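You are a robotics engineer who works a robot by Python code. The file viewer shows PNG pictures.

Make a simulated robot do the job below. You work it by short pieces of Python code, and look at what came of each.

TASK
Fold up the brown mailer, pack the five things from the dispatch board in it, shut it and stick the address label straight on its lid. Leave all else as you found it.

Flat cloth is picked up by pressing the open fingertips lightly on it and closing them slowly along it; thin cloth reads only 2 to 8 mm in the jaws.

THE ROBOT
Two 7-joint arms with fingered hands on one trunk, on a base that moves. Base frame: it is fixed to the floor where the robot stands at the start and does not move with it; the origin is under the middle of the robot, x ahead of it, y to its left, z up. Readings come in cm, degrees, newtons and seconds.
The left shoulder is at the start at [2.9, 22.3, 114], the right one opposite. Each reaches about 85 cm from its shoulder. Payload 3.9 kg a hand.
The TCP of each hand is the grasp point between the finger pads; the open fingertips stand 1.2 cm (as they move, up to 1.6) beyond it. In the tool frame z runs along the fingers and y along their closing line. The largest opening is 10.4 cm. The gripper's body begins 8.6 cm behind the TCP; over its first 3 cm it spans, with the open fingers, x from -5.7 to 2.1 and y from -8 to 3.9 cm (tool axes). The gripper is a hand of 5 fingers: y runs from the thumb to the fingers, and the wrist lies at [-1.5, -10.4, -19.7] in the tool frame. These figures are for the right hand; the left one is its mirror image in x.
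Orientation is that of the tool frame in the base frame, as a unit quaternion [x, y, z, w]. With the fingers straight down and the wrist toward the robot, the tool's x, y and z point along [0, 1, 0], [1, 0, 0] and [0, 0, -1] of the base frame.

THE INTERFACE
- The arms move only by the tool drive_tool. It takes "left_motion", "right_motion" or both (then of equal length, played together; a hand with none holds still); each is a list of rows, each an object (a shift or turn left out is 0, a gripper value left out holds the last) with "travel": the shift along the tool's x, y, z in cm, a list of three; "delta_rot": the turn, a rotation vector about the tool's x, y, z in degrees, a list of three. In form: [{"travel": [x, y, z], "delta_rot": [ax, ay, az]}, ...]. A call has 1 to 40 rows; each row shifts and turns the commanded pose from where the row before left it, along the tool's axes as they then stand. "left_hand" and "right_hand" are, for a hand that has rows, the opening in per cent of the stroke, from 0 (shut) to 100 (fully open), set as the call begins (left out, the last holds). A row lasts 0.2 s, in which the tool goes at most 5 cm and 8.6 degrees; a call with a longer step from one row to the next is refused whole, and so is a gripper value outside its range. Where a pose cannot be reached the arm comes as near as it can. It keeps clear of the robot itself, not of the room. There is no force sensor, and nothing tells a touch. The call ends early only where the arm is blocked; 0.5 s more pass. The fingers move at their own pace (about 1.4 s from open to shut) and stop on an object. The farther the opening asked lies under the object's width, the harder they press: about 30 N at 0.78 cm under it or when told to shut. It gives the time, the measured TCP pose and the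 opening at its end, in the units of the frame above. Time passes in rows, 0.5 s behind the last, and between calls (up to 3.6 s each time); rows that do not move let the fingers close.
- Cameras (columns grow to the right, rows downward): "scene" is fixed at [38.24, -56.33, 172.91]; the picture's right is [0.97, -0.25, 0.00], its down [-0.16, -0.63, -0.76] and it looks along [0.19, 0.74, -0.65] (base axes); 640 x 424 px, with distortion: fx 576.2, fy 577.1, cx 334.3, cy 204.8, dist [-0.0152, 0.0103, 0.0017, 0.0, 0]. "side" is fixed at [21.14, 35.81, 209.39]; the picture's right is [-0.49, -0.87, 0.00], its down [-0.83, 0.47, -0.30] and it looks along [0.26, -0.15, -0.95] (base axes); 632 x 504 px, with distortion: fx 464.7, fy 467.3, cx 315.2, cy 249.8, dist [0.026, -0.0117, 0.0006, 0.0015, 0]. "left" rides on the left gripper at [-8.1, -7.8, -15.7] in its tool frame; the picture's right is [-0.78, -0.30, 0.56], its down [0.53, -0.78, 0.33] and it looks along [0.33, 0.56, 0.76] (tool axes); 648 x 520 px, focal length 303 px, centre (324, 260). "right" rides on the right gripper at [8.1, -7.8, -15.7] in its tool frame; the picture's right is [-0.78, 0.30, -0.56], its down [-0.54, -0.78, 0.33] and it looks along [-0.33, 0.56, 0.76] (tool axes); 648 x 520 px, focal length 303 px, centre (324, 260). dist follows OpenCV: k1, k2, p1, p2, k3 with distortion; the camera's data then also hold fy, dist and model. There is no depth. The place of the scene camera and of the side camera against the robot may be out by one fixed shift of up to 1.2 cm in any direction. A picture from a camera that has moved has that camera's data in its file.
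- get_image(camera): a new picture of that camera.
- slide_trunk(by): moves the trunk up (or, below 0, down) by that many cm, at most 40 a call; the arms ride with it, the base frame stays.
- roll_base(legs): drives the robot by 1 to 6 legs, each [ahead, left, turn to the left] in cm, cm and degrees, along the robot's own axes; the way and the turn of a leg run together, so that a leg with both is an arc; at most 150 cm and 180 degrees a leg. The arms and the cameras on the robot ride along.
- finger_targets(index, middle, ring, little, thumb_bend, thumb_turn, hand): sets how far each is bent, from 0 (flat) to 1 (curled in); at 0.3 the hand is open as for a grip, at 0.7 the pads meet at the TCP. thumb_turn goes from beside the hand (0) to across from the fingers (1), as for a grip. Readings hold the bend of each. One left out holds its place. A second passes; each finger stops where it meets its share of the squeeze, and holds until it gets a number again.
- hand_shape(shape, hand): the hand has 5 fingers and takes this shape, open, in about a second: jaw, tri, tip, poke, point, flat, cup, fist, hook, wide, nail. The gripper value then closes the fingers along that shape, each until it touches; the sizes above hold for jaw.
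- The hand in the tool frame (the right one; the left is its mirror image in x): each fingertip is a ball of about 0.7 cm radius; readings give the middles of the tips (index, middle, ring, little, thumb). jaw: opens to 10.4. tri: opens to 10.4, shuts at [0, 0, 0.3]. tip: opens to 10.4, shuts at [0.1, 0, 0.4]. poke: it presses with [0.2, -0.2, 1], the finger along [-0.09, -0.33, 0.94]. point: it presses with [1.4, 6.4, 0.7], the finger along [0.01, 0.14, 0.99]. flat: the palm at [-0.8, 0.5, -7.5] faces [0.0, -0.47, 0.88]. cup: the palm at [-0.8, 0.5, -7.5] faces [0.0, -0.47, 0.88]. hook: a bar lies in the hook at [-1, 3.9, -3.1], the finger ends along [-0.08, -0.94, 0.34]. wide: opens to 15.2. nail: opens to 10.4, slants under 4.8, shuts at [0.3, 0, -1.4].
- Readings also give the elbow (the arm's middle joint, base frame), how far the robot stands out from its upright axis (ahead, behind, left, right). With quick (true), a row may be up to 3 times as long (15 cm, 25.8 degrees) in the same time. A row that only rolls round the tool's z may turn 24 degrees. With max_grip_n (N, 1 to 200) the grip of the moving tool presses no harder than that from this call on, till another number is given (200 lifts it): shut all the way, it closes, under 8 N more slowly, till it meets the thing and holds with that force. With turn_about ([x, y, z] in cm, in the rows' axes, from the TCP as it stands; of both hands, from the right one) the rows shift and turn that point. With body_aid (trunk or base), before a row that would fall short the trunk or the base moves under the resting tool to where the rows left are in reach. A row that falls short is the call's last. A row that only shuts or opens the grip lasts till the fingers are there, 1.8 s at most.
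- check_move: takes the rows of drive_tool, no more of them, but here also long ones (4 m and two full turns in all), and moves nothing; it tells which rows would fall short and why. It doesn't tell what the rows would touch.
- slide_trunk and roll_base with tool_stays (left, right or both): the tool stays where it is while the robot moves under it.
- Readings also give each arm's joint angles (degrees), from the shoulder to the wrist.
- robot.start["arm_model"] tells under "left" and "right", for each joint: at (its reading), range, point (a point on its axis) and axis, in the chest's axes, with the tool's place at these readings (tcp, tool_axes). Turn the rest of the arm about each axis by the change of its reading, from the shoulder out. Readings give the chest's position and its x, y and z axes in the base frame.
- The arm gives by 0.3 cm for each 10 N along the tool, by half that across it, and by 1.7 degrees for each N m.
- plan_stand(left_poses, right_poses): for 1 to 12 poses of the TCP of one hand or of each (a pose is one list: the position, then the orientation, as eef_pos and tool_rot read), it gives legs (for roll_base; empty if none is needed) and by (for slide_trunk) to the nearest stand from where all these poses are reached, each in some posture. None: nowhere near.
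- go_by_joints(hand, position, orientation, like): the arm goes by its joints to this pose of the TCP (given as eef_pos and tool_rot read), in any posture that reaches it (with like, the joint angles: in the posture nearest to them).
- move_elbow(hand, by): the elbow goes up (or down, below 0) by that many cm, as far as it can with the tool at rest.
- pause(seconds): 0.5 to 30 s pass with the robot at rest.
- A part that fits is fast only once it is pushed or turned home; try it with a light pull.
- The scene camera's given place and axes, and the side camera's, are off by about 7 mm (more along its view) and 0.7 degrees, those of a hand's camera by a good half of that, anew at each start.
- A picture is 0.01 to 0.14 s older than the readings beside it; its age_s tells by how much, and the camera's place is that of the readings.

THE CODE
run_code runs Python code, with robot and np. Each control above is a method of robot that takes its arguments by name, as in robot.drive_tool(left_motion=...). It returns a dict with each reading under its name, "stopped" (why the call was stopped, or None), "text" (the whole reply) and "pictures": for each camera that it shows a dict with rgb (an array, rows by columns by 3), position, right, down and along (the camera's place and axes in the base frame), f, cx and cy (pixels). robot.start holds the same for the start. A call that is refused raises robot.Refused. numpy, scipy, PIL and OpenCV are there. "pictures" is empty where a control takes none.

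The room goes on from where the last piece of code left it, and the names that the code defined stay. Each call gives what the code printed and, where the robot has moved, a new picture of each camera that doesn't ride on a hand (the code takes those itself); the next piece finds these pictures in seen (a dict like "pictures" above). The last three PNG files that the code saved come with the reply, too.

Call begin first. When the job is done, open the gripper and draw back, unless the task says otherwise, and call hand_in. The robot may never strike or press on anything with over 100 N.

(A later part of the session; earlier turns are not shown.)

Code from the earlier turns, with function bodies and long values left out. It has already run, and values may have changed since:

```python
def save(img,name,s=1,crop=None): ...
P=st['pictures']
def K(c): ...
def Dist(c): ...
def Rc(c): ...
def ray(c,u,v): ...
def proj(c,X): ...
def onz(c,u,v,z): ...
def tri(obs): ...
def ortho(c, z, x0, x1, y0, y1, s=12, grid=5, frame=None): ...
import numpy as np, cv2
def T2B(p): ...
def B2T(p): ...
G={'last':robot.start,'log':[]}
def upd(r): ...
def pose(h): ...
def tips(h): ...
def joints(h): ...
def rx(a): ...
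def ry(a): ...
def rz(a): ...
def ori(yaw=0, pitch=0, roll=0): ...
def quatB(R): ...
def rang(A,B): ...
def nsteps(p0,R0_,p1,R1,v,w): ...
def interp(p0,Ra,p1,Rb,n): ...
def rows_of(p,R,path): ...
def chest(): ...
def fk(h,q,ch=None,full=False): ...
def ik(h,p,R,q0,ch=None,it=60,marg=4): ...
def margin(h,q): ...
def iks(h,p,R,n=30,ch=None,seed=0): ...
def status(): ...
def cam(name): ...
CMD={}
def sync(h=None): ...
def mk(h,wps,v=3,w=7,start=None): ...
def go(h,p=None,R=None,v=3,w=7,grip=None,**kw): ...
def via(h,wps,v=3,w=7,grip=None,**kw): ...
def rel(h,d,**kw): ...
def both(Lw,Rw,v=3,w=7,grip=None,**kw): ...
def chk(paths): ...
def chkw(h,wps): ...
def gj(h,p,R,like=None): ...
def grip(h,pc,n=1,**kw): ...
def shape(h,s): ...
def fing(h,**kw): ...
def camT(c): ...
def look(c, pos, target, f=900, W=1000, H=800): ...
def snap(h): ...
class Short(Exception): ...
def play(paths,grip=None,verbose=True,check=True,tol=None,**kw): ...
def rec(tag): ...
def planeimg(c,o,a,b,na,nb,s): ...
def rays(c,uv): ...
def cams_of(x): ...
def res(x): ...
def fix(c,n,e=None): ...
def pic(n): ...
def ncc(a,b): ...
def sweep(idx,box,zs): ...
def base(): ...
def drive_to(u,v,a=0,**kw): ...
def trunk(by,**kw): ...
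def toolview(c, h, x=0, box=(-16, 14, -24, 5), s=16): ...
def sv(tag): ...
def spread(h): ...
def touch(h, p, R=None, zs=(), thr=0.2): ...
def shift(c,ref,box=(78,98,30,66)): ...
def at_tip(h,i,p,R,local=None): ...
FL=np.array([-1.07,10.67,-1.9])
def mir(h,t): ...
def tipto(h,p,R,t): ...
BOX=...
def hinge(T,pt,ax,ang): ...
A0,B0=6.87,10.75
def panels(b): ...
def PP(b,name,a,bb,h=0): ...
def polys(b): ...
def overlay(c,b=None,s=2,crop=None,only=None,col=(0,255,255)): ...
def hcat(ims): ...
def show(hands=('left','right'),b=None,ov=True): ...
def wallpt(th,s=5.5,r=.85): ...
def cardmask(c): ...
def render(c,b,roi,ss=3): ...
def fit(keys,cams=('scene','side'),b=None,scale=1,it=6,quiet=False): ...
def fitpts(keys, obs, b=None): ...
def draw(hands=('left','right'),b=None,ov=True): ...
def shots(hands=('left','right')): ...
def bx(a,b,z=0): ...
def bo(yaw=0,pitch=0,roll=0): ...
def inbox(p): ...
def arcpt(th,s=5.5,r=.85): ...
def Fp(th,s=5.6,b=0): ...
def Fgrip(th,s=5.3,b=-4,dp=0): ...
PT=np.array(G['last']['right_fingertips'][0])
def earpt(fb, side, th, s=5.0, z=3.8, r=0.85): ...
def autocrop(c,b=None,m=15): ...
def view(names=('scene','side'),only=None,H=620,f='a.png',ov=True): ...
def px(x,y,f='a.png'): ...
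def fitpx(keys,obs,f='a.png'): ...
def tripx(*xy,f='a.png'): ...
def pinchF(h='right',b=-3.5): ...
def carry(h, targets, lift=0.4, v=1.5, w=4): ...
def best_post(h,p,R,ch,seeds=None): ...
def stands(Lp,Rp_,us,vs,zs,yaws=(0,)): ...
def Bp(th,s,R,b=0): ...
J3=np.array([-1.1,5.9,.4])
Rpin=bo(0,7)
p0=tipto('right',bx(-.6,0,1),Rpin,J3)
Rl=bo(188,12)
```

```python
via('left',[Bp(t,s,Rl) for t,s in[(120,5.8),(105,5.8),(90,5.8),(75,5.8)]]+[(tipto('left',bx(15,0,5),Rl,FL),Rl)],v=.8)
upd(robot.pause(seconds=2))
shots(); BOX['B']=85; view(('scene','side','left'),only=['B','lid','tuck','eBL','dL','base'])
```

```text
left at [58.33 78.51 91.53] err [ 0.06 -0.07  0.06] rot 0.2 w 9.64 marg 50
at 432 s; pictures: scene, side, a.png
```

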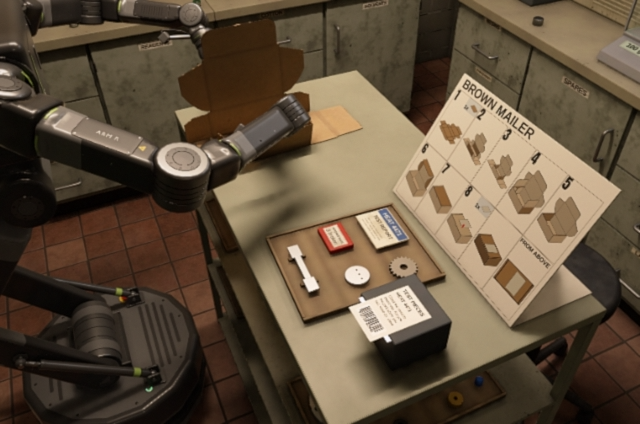

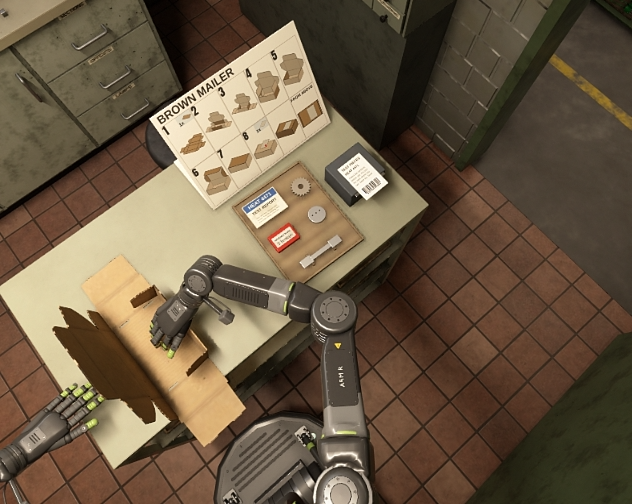

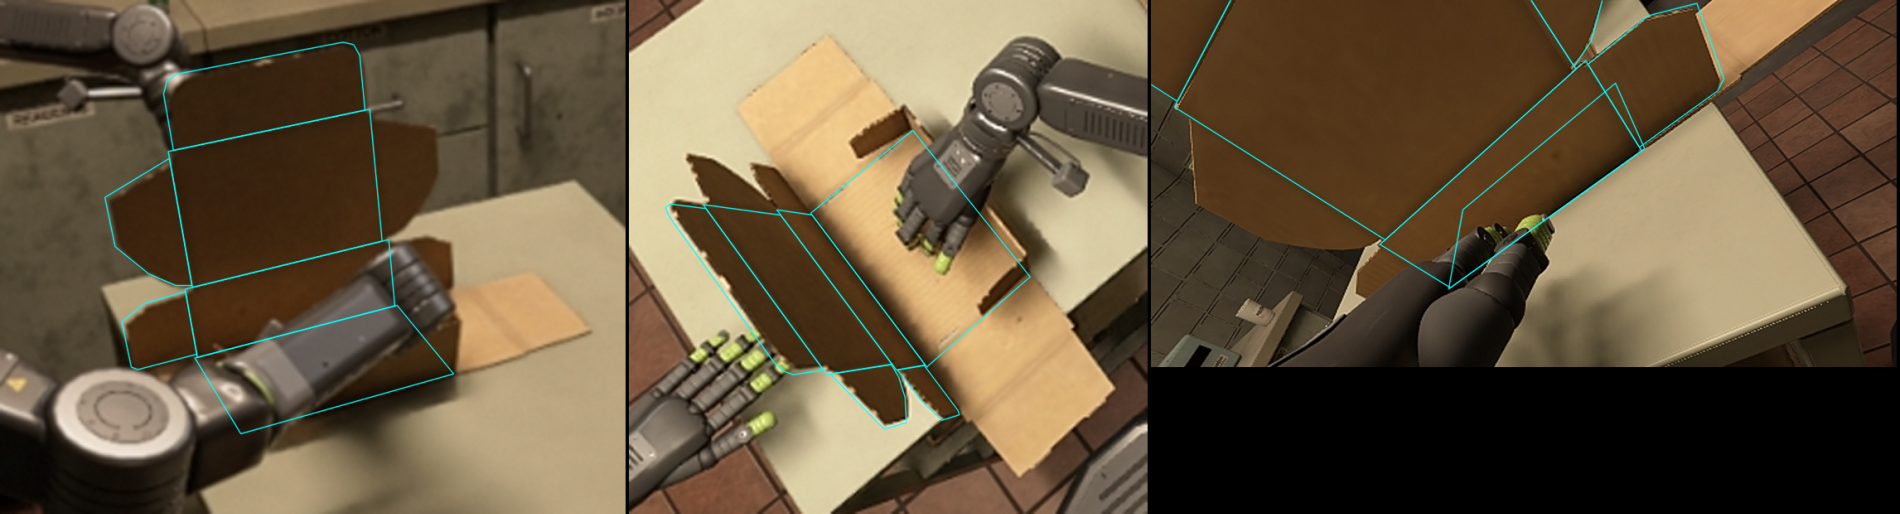

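```python
BOX.update(B=86,lid=1)
via('right',[(CMD['right'][0]+[0,-1,9],None),((58,34,106),ori(60,5))],v=1.5)
via('left',[(CMD['left'][0]+[0,6,6],None),((38,76,108),ori(-45,15))],v=2)
shape('left','point')
shots(); BOX['F']=85; view(('side','left','right'),only=['B','F','eFL','eFR','eBL','base'])
```

```text
right at [ 58.17  33.8  105.86] err [ 0.17 -0.2  -0.14] rot 0.3 w 4.52 marg 47
Traceback (most recent call last):
  File "code53", line 4, in <module>
    via('left',[(CMD['left'][0]+[0,6,6],None),((38,76,108),ori(-45,15))],v=2)
    ~~~^^^^^^^^^^^^^^^^^^^^^^^^^^^^^^^^^^^^^^^^^^^^^^^^^^^^^^^^^^^^^^^^^^^^^^
Short: left hand would fall short: row 16, 17, 18 (row 16: joint 4 at its end (1 is at the shoulder); short by 1.1 cm and 2.0 degrees; the last pose is in reach with the trunk moved by -20.0 cm; with body_aid the robot looks for a place from which the rows are in reach)
left fingertips at the last pose, as now bent (base frame): [[29.9, 75.6, 112.9], [32.1, 76.9, 112.7], [32.5, 79.3, 112.9], [31.8, 82.5, 113.5], [24.7, 75.8, 114.1]]
at 437 s; pictures: scene, side
```

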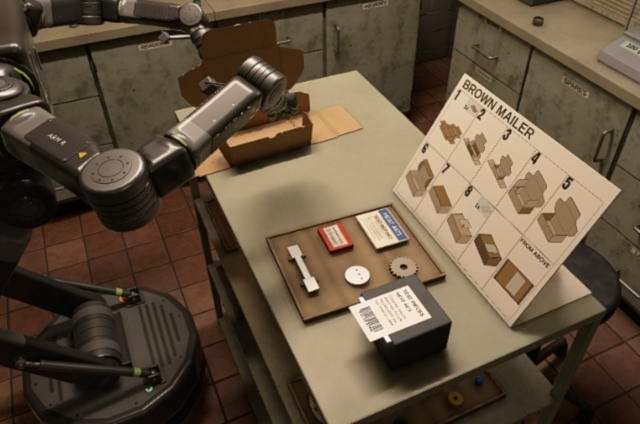

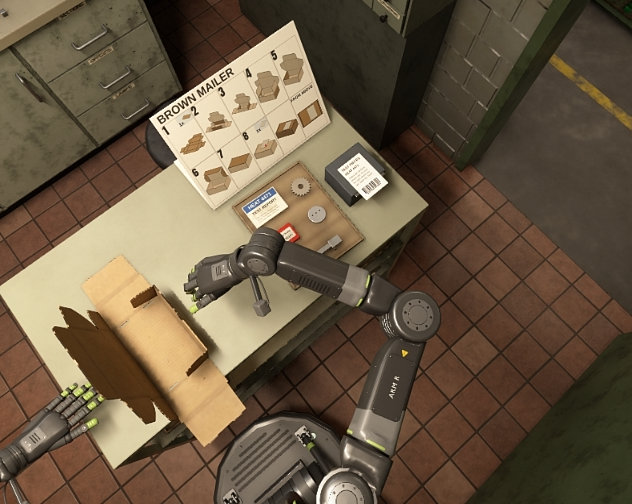

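```python
go('left',CMD['left'][0]+[-6,4,8],bo(205,12))
shots(); BOX['F']=82; view(('side','right'),only=['B','F','eFL','eFR','eBL','base'])
Rpin=bo(0,0); pin=(tipto('right',bx(.8,-5,1),Rpin,J3),Rpin)
Re=bo(-105,33)
def Ep(fb,sd,th,R,z=3.5,s=5): return (tipto('left' if sd>0 else 'right',earpt(fb,sd,th,s,z),R,PT),R)
Rs=bo(-110,15); Rj=bo(-90,55)
Lp=[Ep(1,1,-15,Re),Ep(1,1,129,Re),(tipto('left',bx(0,22,-3),Rs,FL),Rs),(tipto('left',bx(0,11.6,12),Rj,J3),Rj),(bx(-1.5,10.3,4),bo(-90,0))]
for t in stands(Lp,[pin],[0,4,8],[44,50,56],[112,120],(0,15))[:8]: print(t)
```

```text
left at [52.19 82.32 99.66] err [-0.07 -0.25  0.19] rot 0.4 w 9.64 marg 31
(0.0, 17, 0, 56, 120, 15)
(0.0, 15, 0, 50, 120, 15)
(0.0, 14, 4, 56, 120, 15)
(0.0, 11, 0, 44, 120, 15)
(0.0, 11, 0, 56, 112, 15)
(0.0, 10, 4, 50, 120, 15)
(0.0, 8, 8, 56, 120, 15)
(0.0, 6, 4, 44, 120, 15)
at 438 s; pictures: scene, side, a.png
```

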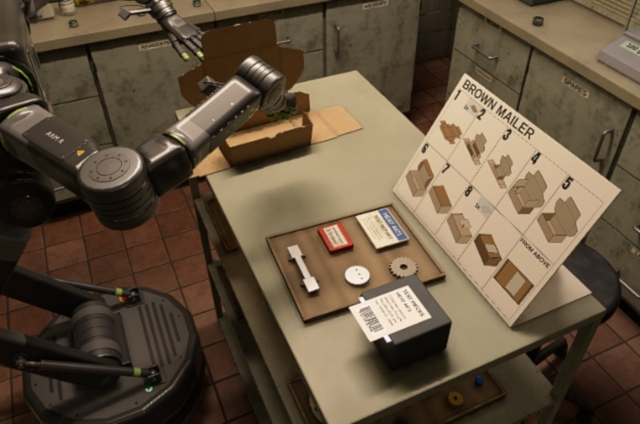

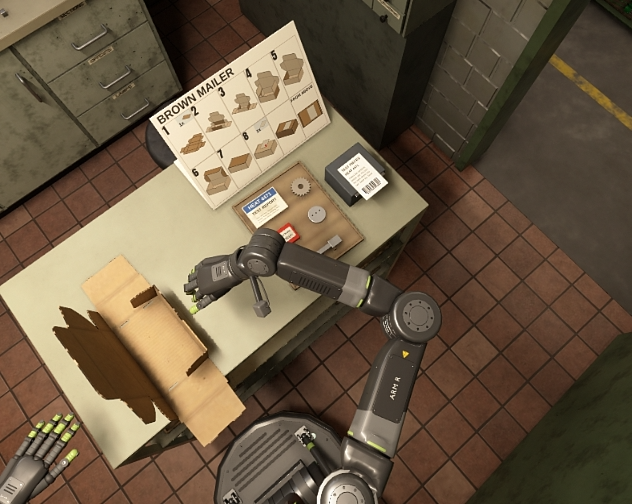

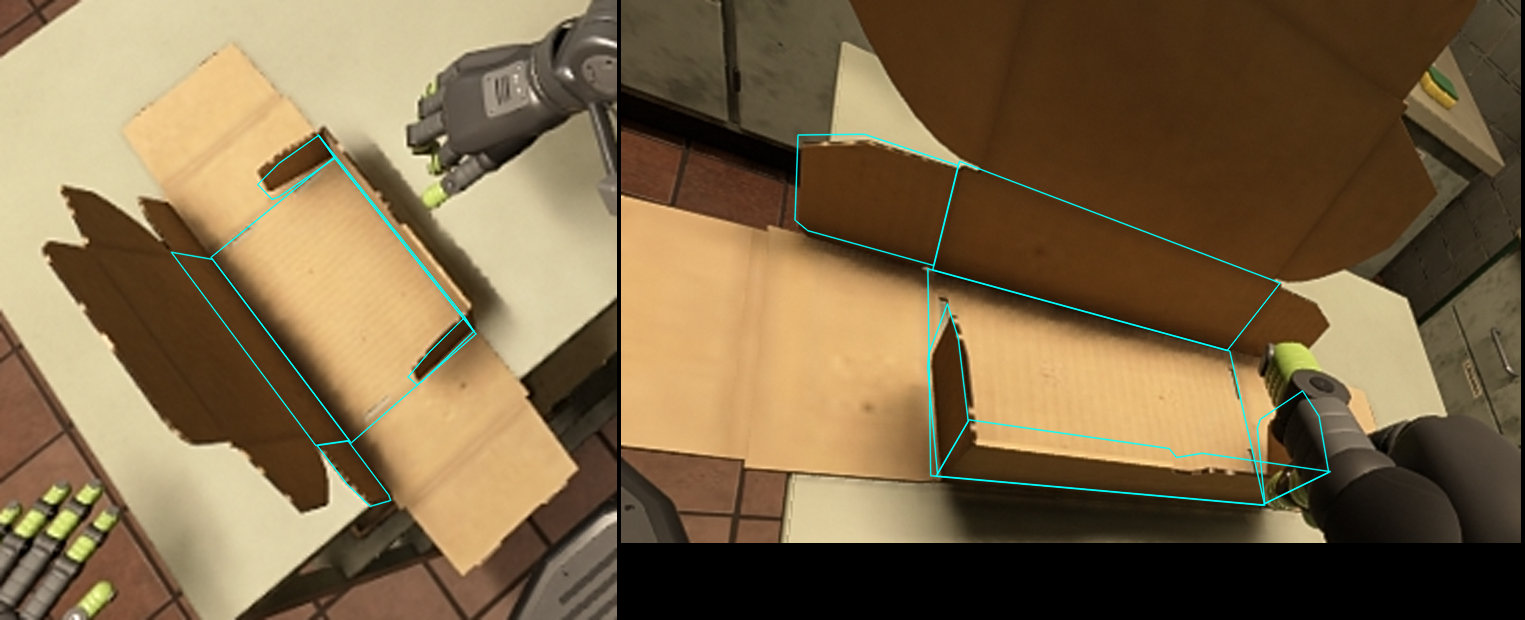

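```python
Rn=bo(0,15); Jm=np.array(G['last']['right_fingertips'][1])
def Fn(th,s=5.3,b=-4): o,z=arcpt(th,s,.95); return (tipto('right',bx(-A0-o,b,z),Rn,Jm),Rn)
via('right',[(tipto('right',bx(-13,-4,12),Rn,Jm),Rn),(tipto('right',bx(-12,-4,5),Rn,Jm),Rn)],v=2)
via('right',[Fn(70),Fn(82),Fn(92)],v=.5)
shots(); BOX['F']=90; view(('side','right'),only=['B','F','eFL','eFR','eBL','base'],f='b.png',H=450)
via('right',[(tipto('right',bx(-12,-4,5.5),Rn,Jm),Rn)],v=.7); upd(robot.pause(seconds=2))
shots(); view(('side','right'),only=['B','F','eFL','eFR','eBL','base'],H=450)
```

```text
right at [65.37 35.89 94.19] err [ 0.28 -0.18 -0.08] rot 0.2 w 4.52 marg 31
right at [64.96 40.53 94.51] err [ 0.02  0.1  -0.09] rot 0.2 w 4.52 marg 37
right at [65.2  36.1  94.63] err [ 0.12  0.03 -0.14] rot 0.2 w 4.52 marg 31
at 447 s; pictures: scene, side, b.png, a.png
```

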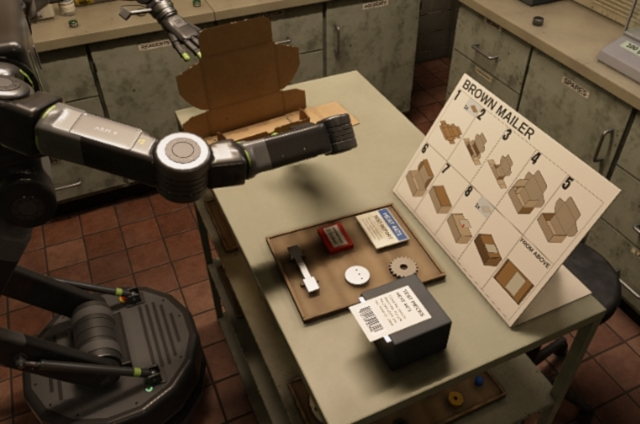

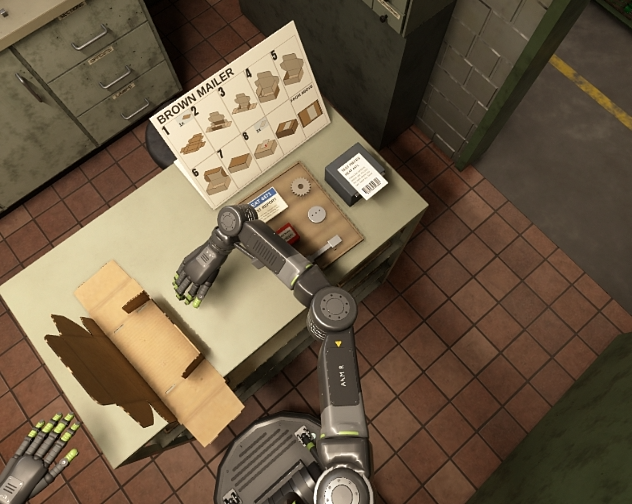

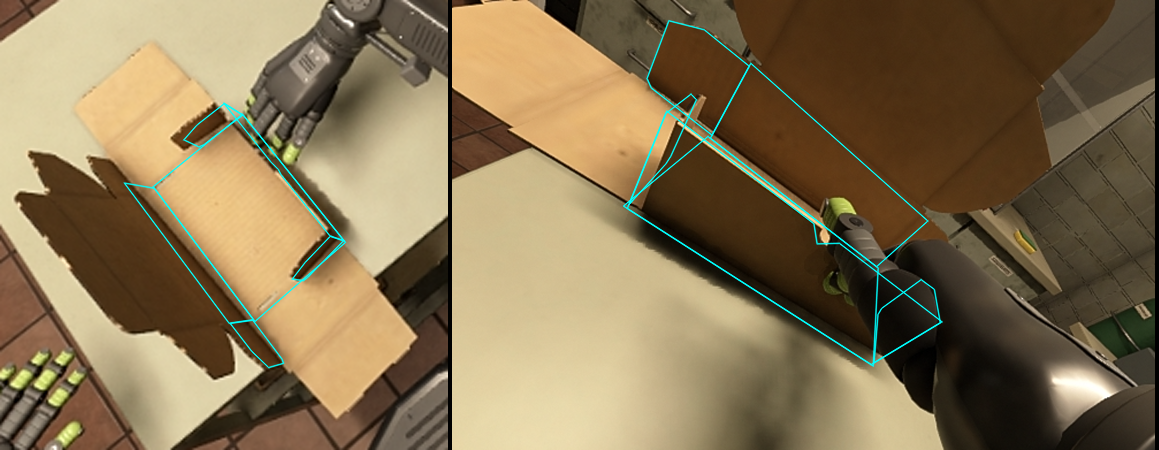

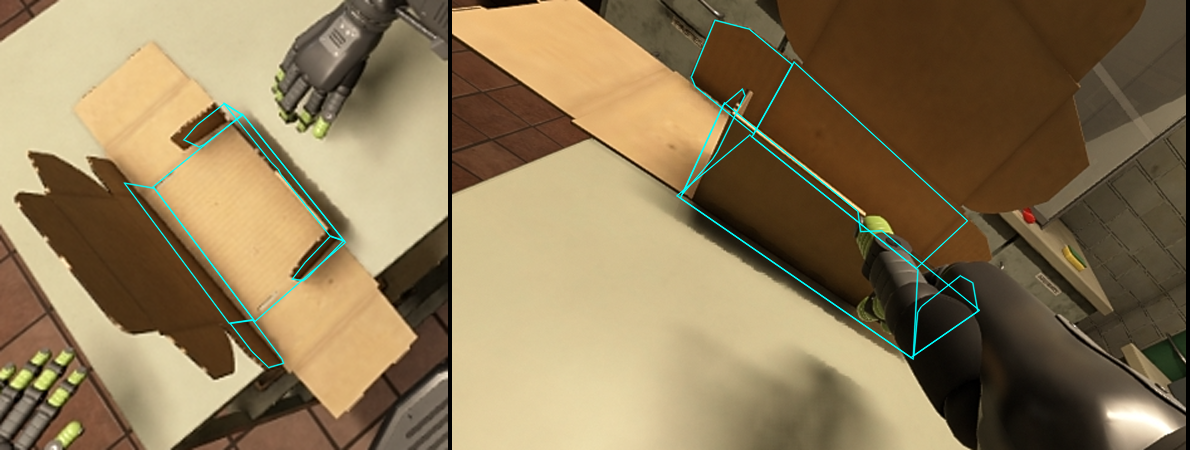

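```python
BOX.update(v=55.2,yaw=96,F=77); fit(['u','v','yaw'])
rel('right',(0,-2,8)); shape('right','jaw')
go('left',(50,96,112),ori(-50,15))
pinchF()
carry('right',[(60,55,45),(60,59,0)],lift=.5)
shots(); fit(['u','v','yaw']); view(('scene','side','left'))
```

```text
fit {'u': 62.28, 'v': 53.83, 'yaw': 98.25} 26769
right at [ 65.29  33.94 102.72] err [ 0.2  -0.13 -0.05] rot 0.2 w 4.52 marg 25
left at [ 50.01  95.69 112.07] err [ 0.01 -0.31  0.07] rot 0.1 w 9.64 marg 35
right at [ 67.03  44.85 101.48] err [-0.07 -0.11 -0.28] rot 0.3 w 3.25 marg 28
right at [67.03 46.28 95.55] err [ 0.13 -0.09 -0.07] rot 0.3 w 3.14 marg 32
right at [67.04 46.27 95.55] err [ 0.14 -0.1  -0.07] rot 0.3 w 0.25 marg 32
[[0.76, 0.7, 0.43], [-1.1, 0.83, 0.16], [-2.91, 0.62, -0.06], [-4.21, 0.51, -1.16], [0.07, -0.61, 0.17]]
right at [51.98 55.4  95.59] err [ 0.02 -0.1  -0.03] rot 0.4 w 0.27 marg 16
fit {'u': 59.5, 'v': 61.25, 'yaw': -3.0} 18863
at 466 s; pictures: scene, side, a.png
```

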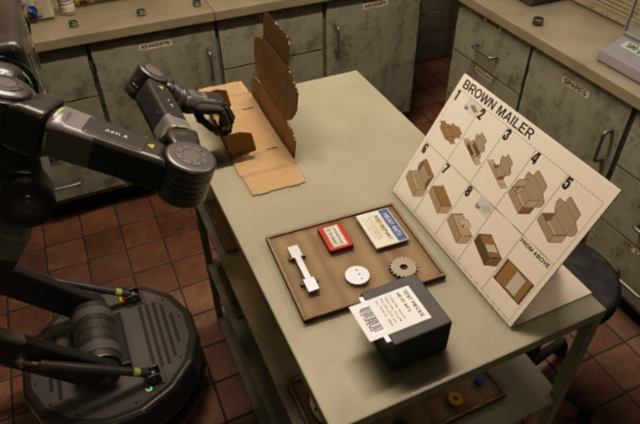

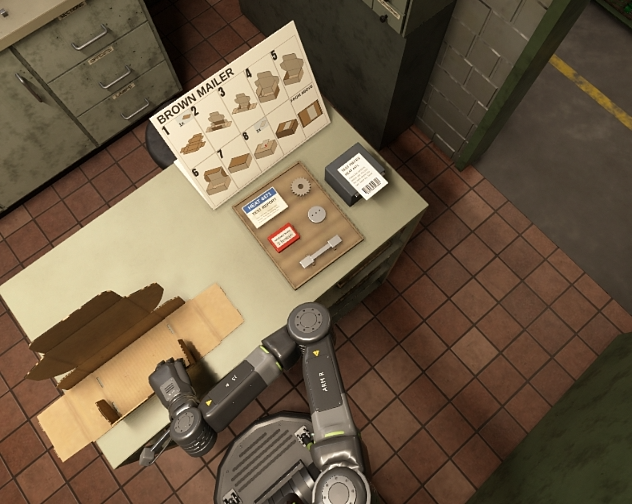

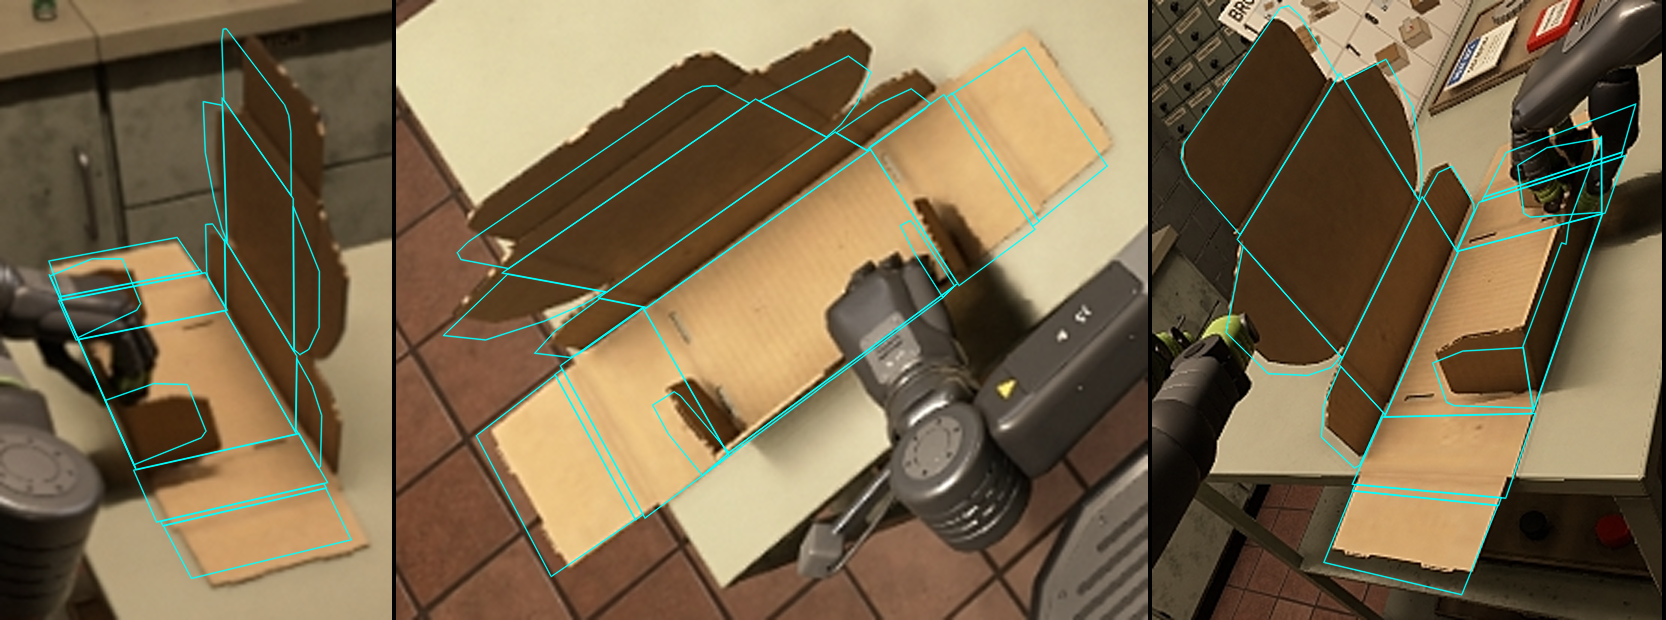

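```python
src=r'''
def cardmask(c):
    im=cv2.GaussianBlur(c['rgb'],(0,0),0.6).astype(np.float32); r,g,b=im[...,0]+2,im[...,1]+2,im[...,2]+2
    rg=r/g; gb=g/b
    card=np.clip((rg-1.09)/0.10,0,1)*np.clip((gb-(1.24+0.85*np.maximum(0,rg-1.25)))/0.08,0,1)*np.clip((r-22)/10,0,1)
    robot_=((rg<1.2)&(gb<1.3)&(r<110))|((rg<0.98)&(gb>1.6))|(r<25)
    if c['name']=='scene':
        same=np.abs(im-cv2.GaussianBlur(P['scene']['rgb'],(0,0),0.6)).max(2)<14
        robot_&=~same
    w=(~robot_).astype(np.float32)
    for poly in ([(50,20,92),(80,19,92),(80,-5,92),(49.5,-4,92)],[(82,23,90.5),(82,-21,90.5),(99,-21,118),(99,23,118)]):
        X=np.array(poly,float)
        if ((X-c['position'])@c['along']).min()>1: cv2.fillPoly(w,[proj(c,X).astype(np.int32)],0)
    return card,w
'''
open('lib9.py','w').write(src); exec(src)
grip('right',28,5); rel('right',(0,0,8),v=1.5); go('right',(50,34,110),ori(45,10))
shots(); BOX.update(u=60.3,v=60.3,yaw=-2,F=80)
fit(['u','v','yaw']); fit(['u','v','yaw','B','lid','F','eFL','eFR'],scale=.5); view(('scene','side','left','right'))
```

```text
right at [51.97 55.41 95.55] err [ 0.01 -0.09 -0.07] rot 0.4 w 2.93 marg 16
right at [ 52.02  55.4  103.79] err [ 0.06 -0.1   0.17] rot 0.4 w 2.93 marg 8
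right at [ 49.88  33.76 109.86] err [-0.12 -0.24 -0.14] rot 0.4 w 2.93 marg 22
fit {'u': 60.17, 'v': 59.8, 'yaw': -1.44} 19560
fit {'u': 59.67, 'v': 59.99, 'yaw': -0.88, 'B': 82.5, 'lid': 0.5, 'F': 69.0, 'eFL': 99.5, 'eFR': 88.0} 18113
at 472 s; pictures: scene, side, a.png
```

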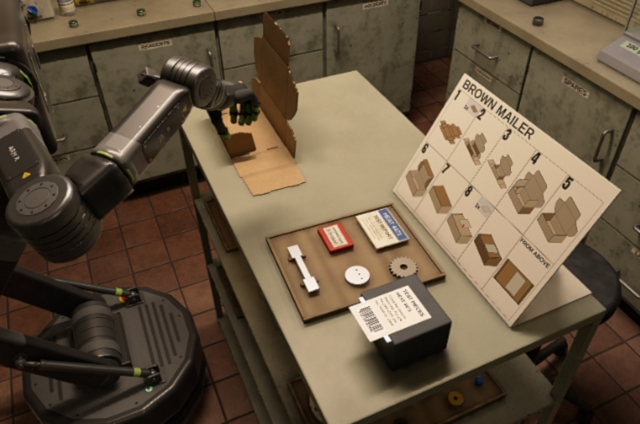

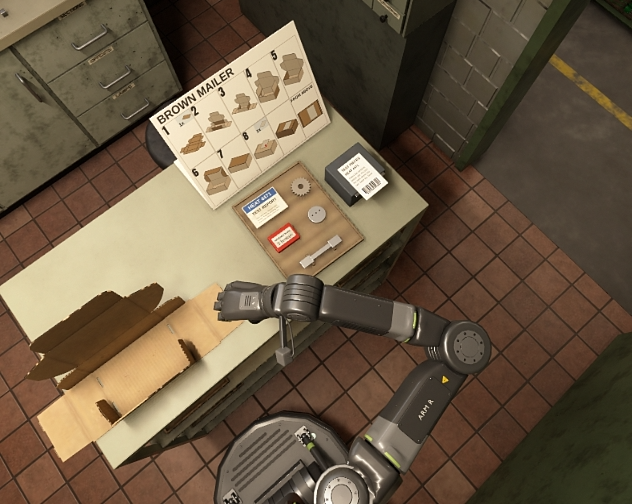

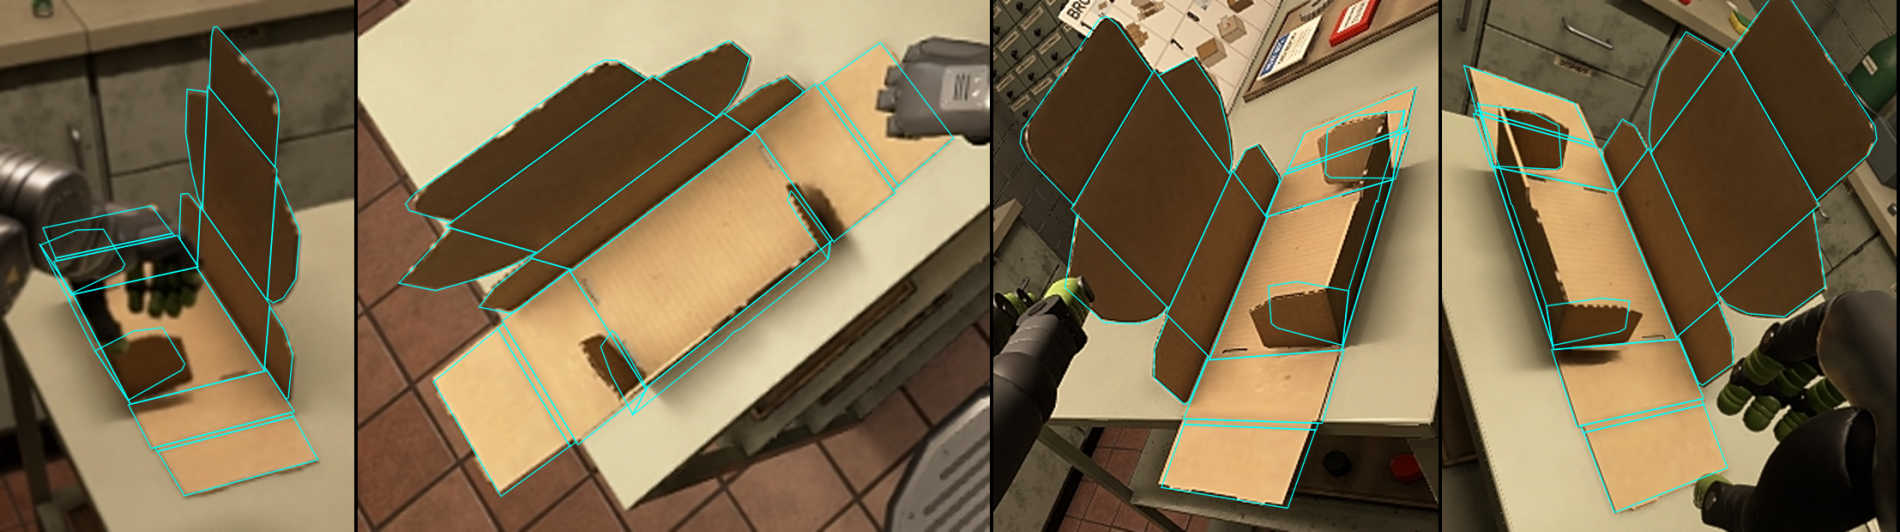

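```python
BOX.update(F=80,eFL=85,eFR=85)
fitpx(['F','eFL'],[('F',-A0-7.3,10.5,1342,289),('eFL',-A0-5.7,16.95,1252,311),('F',-A0-7.3,-10.5,1547,303),('F',-A0-7.3,10.5,626,397)])
def pinjaw(h,a,b,press=.6,g=40,yaw=85):
    sg=1 if h=='right' else -1
    via(h,[(bx(a,b,12),bo(sg*yaw,0)),(bx(a,b,2.6),None)],v=2,grip=g); go(h,bx(a,b,1.45-press),None,v=.6)
pinjaw('right',-1.2,-4.5)
shape('left','point')
Rq=bo(-35,15)
def Fq(th,s=5.3,b=5): o,z=arcpt(th,s,.9); return (tipto('left',bx(-A0-o,b,z),Rq,PT),Rq)
via('left',[(tipto('left',bx(-12,16,14),Rq,PT),Rq),(tipto('left',bx(-11,5,5.3),Rq,PT),Rq)],v=2)
via('left',[Fq(75),Fq(94)],v=.4); upd(robot.pause(seconds=10)); print(inbox(tips('left'))[0])
shots(); BOX['F']=90; view(('side','right'),only=['B','F','eFL','base'],f='b.png',H=450)
via('left',[Fq(60)],v=.4); upd(robot.pause(seconds=2))
shots(); view(('side','right'),only=['B','F','eFL','base'],H=450)
```

```text
fit {'F': 72.41, 'eFL': 77.11} 5.5
right at [58.36 55.45 93.06] err [-0.05 -0.05 -0.09] rot 0.1 w 4.14 marg 50
right at [58.45 55.46 91.92] err [ 0.04 -0.04  0.52] rot 0.4 w 4.26 marg 51
Traceback (most recent call last):
  File "code58", line 11, in <module>
    via('left',[(tipto('left',bx(-12,16,14),Rq,PT),Rq),(tipto('left',bx(-11,5,5.3),Rq,PT),Rq)],v=2)
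    ~~~^^^^^^^^^^^^^^^^^^^^^^^^^^^^^^^^^^^^^^^^^^^^^^^^^^^^^^^^^^^^^^^^^^^^^^^^^^^^^^^^^^^^^^^^^^^^
Short: left hand would fall short: row 10, 12, 14 (row 10: joint 4 at its end (1 is at the shoulder); short by 1.5 cm and 1.0 degrees; another posture of the arm reaches the last pose; with body_aid the robot looks for a place from which the rows are in reach)
left fingertips at the last pose, as now bent (base frame): [[36.3, 72.6, 96.2], [29.6, 78.4, 99.2], [30.0, 80.0, 99.7], [30.4, 81.2, 100.0], [32.7, 74.0, 97.9]]
at 478 s; pictures: scene, side
```

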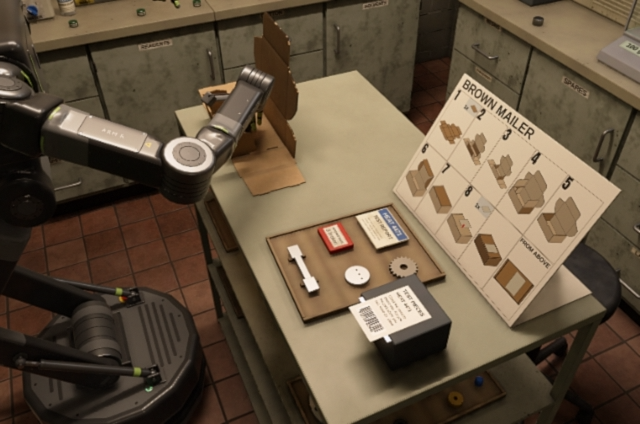

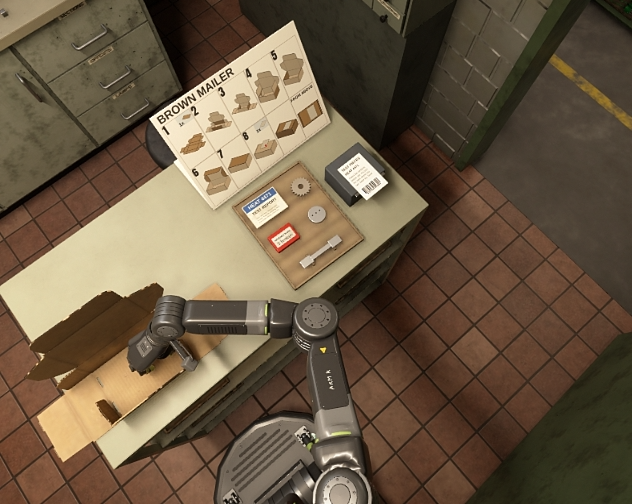

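```python
Rq=bo(-65,10)
via('left',[(tipto('left',bx(-11,18,14),Rq,PT),Rq),(tipto('left',bx(-11,6,5.3),Rq,PT),Rq)],v=2)
via('left',[Fq(70,b=6),Fq(94,b=6)],v=.4); upd(robot.pause(seconds=10)); print(inbox(tips('left'))[0])
shots(); BOX['F']=90; view(('side','left','right'),only=['B','F','eFL','base'],f='b.png',H=450)
via('left',[Fq(60,b=6)],v=.4); upd(robot.pause(seconds=2))
shots(); view(('side','left','right'),only=['B','F','eFL','base'],H=450)
```

```text
left at [47.38 72.09 94.98] err [-0.13 -0.27  0.21] rot 0.1 w 9.61 marg 19
left at [51.21 72.15 95.01] err [ 0.09 -0.15  0.19] rot 0.2 w 9.61 marg 27
[-7.35  5.94  5.59]
left at [48.31 72.11 93.71] err [ 0.1  -0.24  0.1 ] rot 0.2 w 0.0 marg 22
at 499 s; pictures: scene, side, b.png, a.png
```

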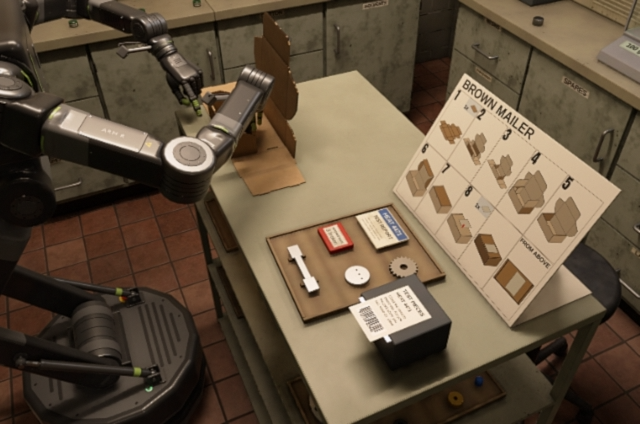

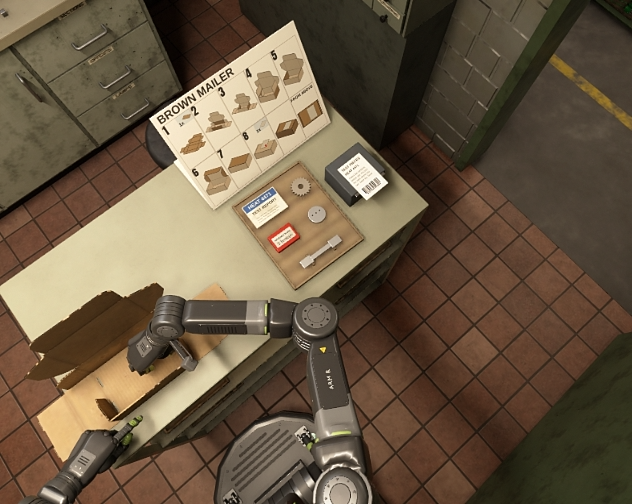

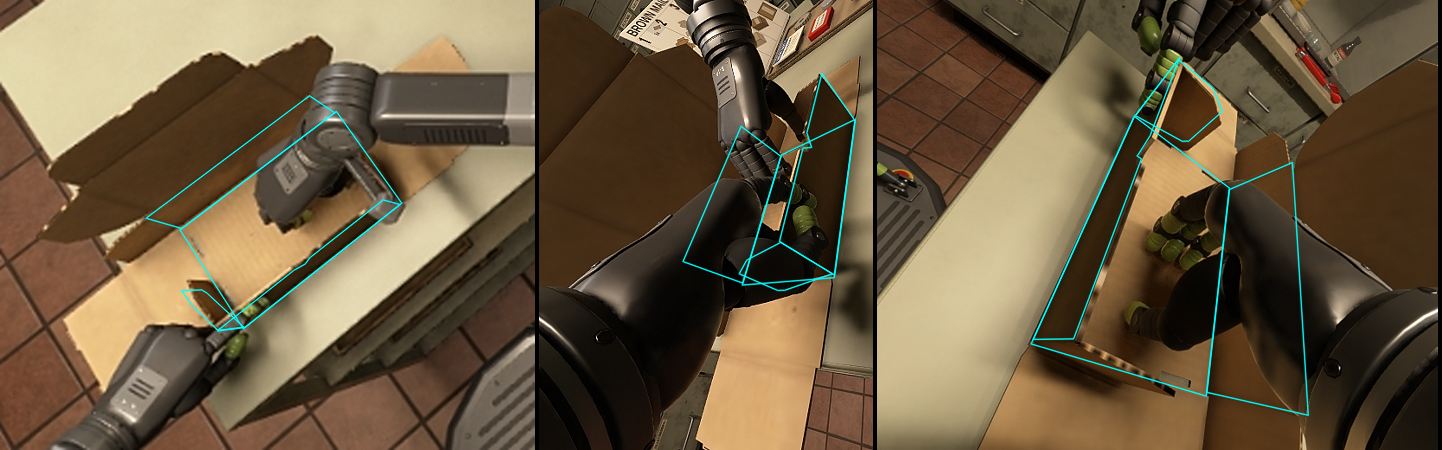

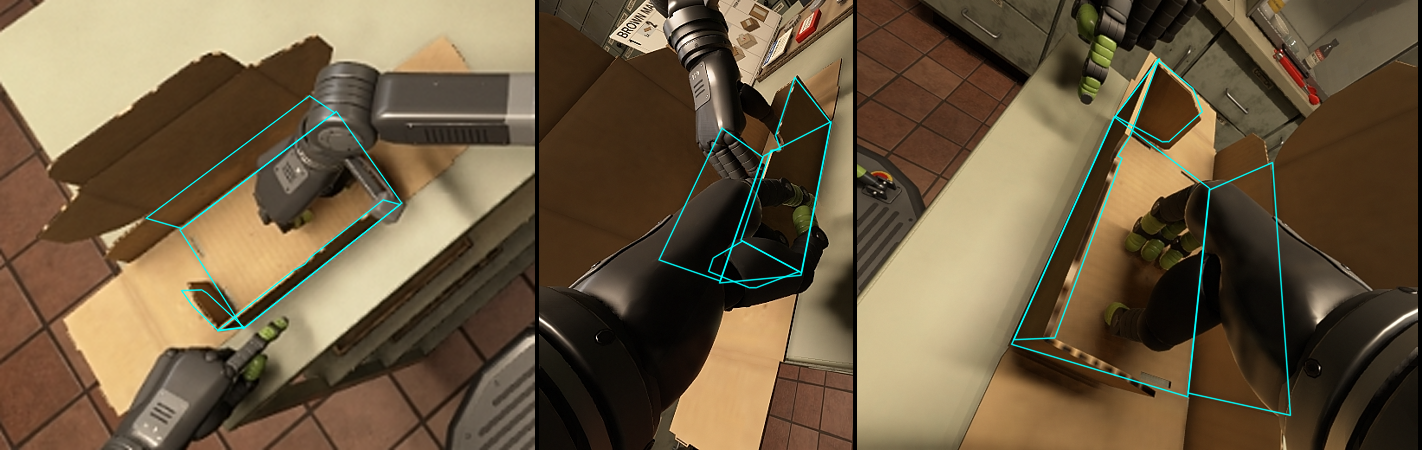

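```python
BOX['F']=88
def on(name,a,b,h,**kw):
    t=dict(BOX); t.update(kw); return PP(t,name,a,b,h)
def EB(sd,th,R,s=5,z=3.4,B=86):
    n='eBL' if sd>0 else 'eBR'
    return (tipto('left' if sd>0 else 'right',on(n,A0+z,sd*(10.5+s),-.85,**{n:th,'B':B}),R,PT),R)
Re=bo(-102,33)
via('left',[(tipto('left',bx(-9,20,9),Rq,PT),Rq),(tipto('left',bx(2,22,6),Re,PT),Re),(tipto('left',bx(10,21,4),Re,PT),Re),(tipto('left',bx(10,15.5,3.5),Re,PT),Re)],v=1.5)
Re2=bo(-88,33)
via('left',[EB(1,t,Re) for t in(0,20,40,60)]+[EB(1,t,Re2) for t in(80,100,115,130)],v=.7)
shots(); BOX['eBL']=129; BOX['B']=86; view(('side','left','right'),only=['B','F','eFL','eBL','base'])
```

```text
Traceback (most recent call last):
  File "code60", line 9, in <module>
    via('left',[(tipto('left',bx(-9,20,9),Rq,PT),Rq),(tipto('left',bx(2,22,6),Re,PT),Re),(tipto('left',bx(10,21,4),Re,PT),Re),(tipto('left',bx(10,15.5,3.5),Re,PT),Re)],v=1.5)
    ~~~^^^^^^^^^^^^^^^^^^^^^^^^^^^^^^^^^^^^^^^^^^^^^^^^^^^^^^^^^^^^^^^^^^^^^^^^^^^^^^^^^^^^^^^^^^^^^^^^^^^^^^^^^^^^^^^^^^^^^^^^^^^^^^^^^^^^^^^^^^^^^^^^^^^^^^^^^^^^^^^^^^^^^^^
Short: left hand would fall short: row 21, 22, 23, 24, 25, 26, 27 (row 21: the arm is stretched; short by 1.3 cm and 3.0 degrees; the last pose is in reach with the trunk moved by -20.0 cm; with body_aid the robot looks for a place from which the rows are in reach)
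left fingertips at the last pose, as now bent (base frame): [[55.1, 86.7, 94.3], [57.6, 95.7, 95.4], [59.3, 96.1, 95.6], [60.5, 96.3, 96.0], [54.8, 91.0, 94.8]]
at 499 s; pictures: scene, side
```

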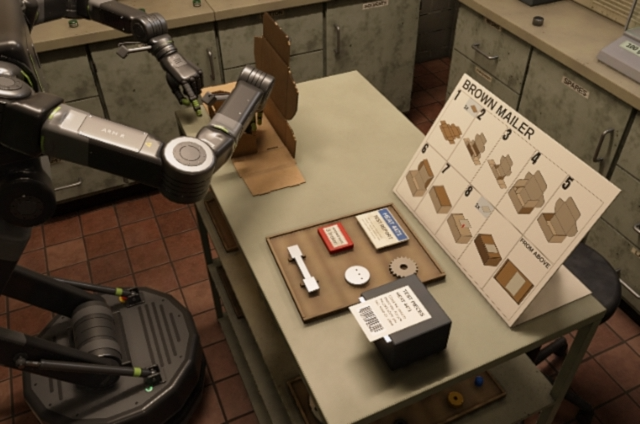

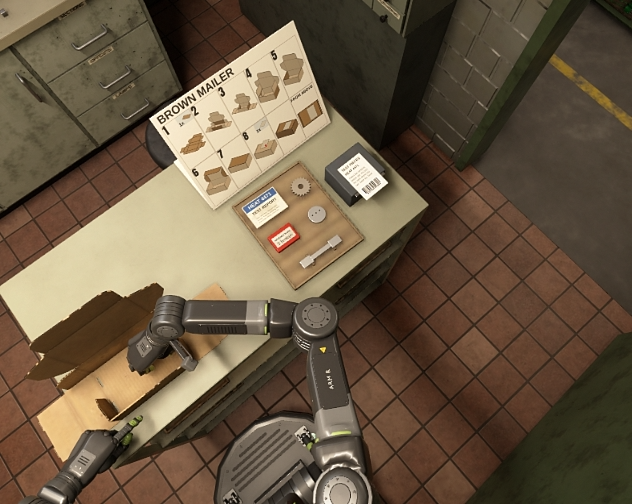

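```python
pinC=CMD['right']
go('right',CMD['right'][0]+[0,0,1.5],None,v=1)
trunk(-9,tool_stays='both'); status()
go('right',*pinC,v=.6)
Re=bo(-90,33);Re2=bo(-85,33)
chkw('left',[(tipto('left',bx(2,22,6),Re,PT),Re),(tipto('left',bx(9.3,20,4),Re,PT),Re),(tipto('left',bx(9.3,15.5,3.5),Re,PT),Re),EB(1,130,Re2)])
```

```text
right at [58.45 55.37 92.99] err [ 0.05 -0.13  0.09] rot 0.2 w 4.23 marg 50
chest [  9.59  60.47 112.18] [-23.8, 15.3]
left p [48.4  72.18 93.77] z [ 0.07 -0.16 -0.98] y [ 0.4  -0.9   0.18] w 0.0 q [ 74.9  64.1 -67.7 129.8  87.5 -51.5  -2.3] elb [ 28.89 111.37 107.23]
right p [58.57 55.46 93.02] z [ 0.  0. -1.] y [0.1 1.  0. ] w 4.19 q [ 80.3  33.5 -67.5  94.2  95.6 -71.8 -28.4] elb [ 40.9   21.4  105.72]
chest [  9.59  60.47 112.18] robot [ 9.96 59.99] 10.3 trunk [-23.8, 15.3] t 502.2
right at [58.28 55.3  91.99] err [-0.13 -0.2   0.59] rot 0.5 w 4.25 marg 44
left hand would fall short: row 2 (row 2: the arm is stretched; short by 0.5 cm and 0.0 degrees; another posture of the arm reaches the last pose; with body_aid the robot looks for a place from which the rows are in reach)
left fingertips at the last pose, as now bent (base frame): [[49.0, 78.2, 94.2], [48.8, 87.5, 95.3], [50.2, 88.4, 95.6], [51.3, 88.9, 95.9], [47.4, 82.2, 94.7]]
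at 503 s; pictures: scene, side
```

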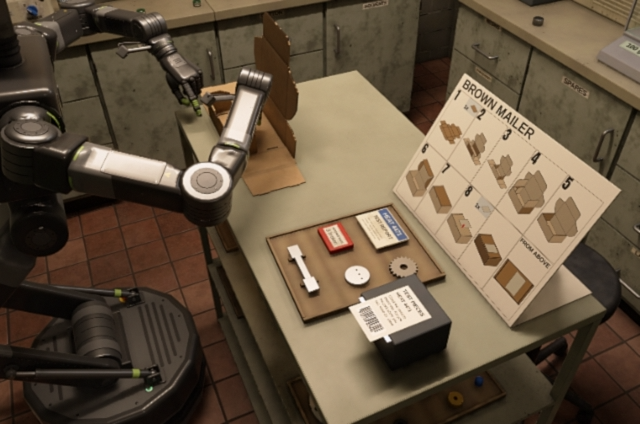

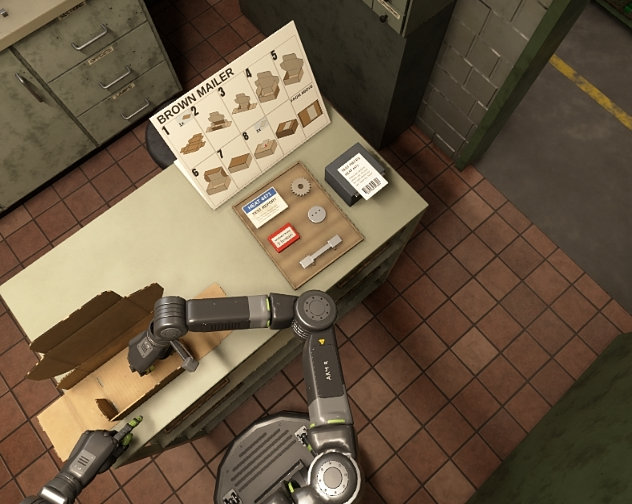

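```python
go('right',CMD['right'][0]+[0,0,1.7],None,v=1)
drive_to(13,65,0,tool_stays='both')
go('right',*pinC,v=.6)
via('left',[(tipto('left',bx(-9,20,9),Rq,PT),Rq),(tipto('left',bx(2,22,6),Re,PT),Re),(tipto('left',bx(9.3,20,4),Re,PT),Re),(tipto('left',bx(9.3,15.5,3.5),Re,PT),Re)],v=1.5)
via('left',[EB(1,t,Re) for t in(0,20,40,60)]+[EB(1,t,Re2) for t in(80,100,115,130)],v=.7)
shots(); BOX['eBL']=129; BOX['B']=86; view(('side','left','right'),only=['B','F','eFL','eBL','base'])
```

```text
right at [58.24 55.42 92.96] err [-0.17 -0.08 -0.14] rot 0.2 w 4.15 marg 43
base [12.94 65.41 -0.3 ]
right at [58.32 55.45 92.03] err [-0.09 -0.06  0.63] rot 0.3 w 4.18 marg 41
left at [70.4  80.54 90.72] err [-0.28 -0.04  0.08] rot 0.3 w 0.0 marg 29
left at [63.36 73.15 90.93] err [-0.19 -0.08  0.09] rot 0.5 w 0.0 marg 33
at 519 s; pictures: scene, side, a.png
```

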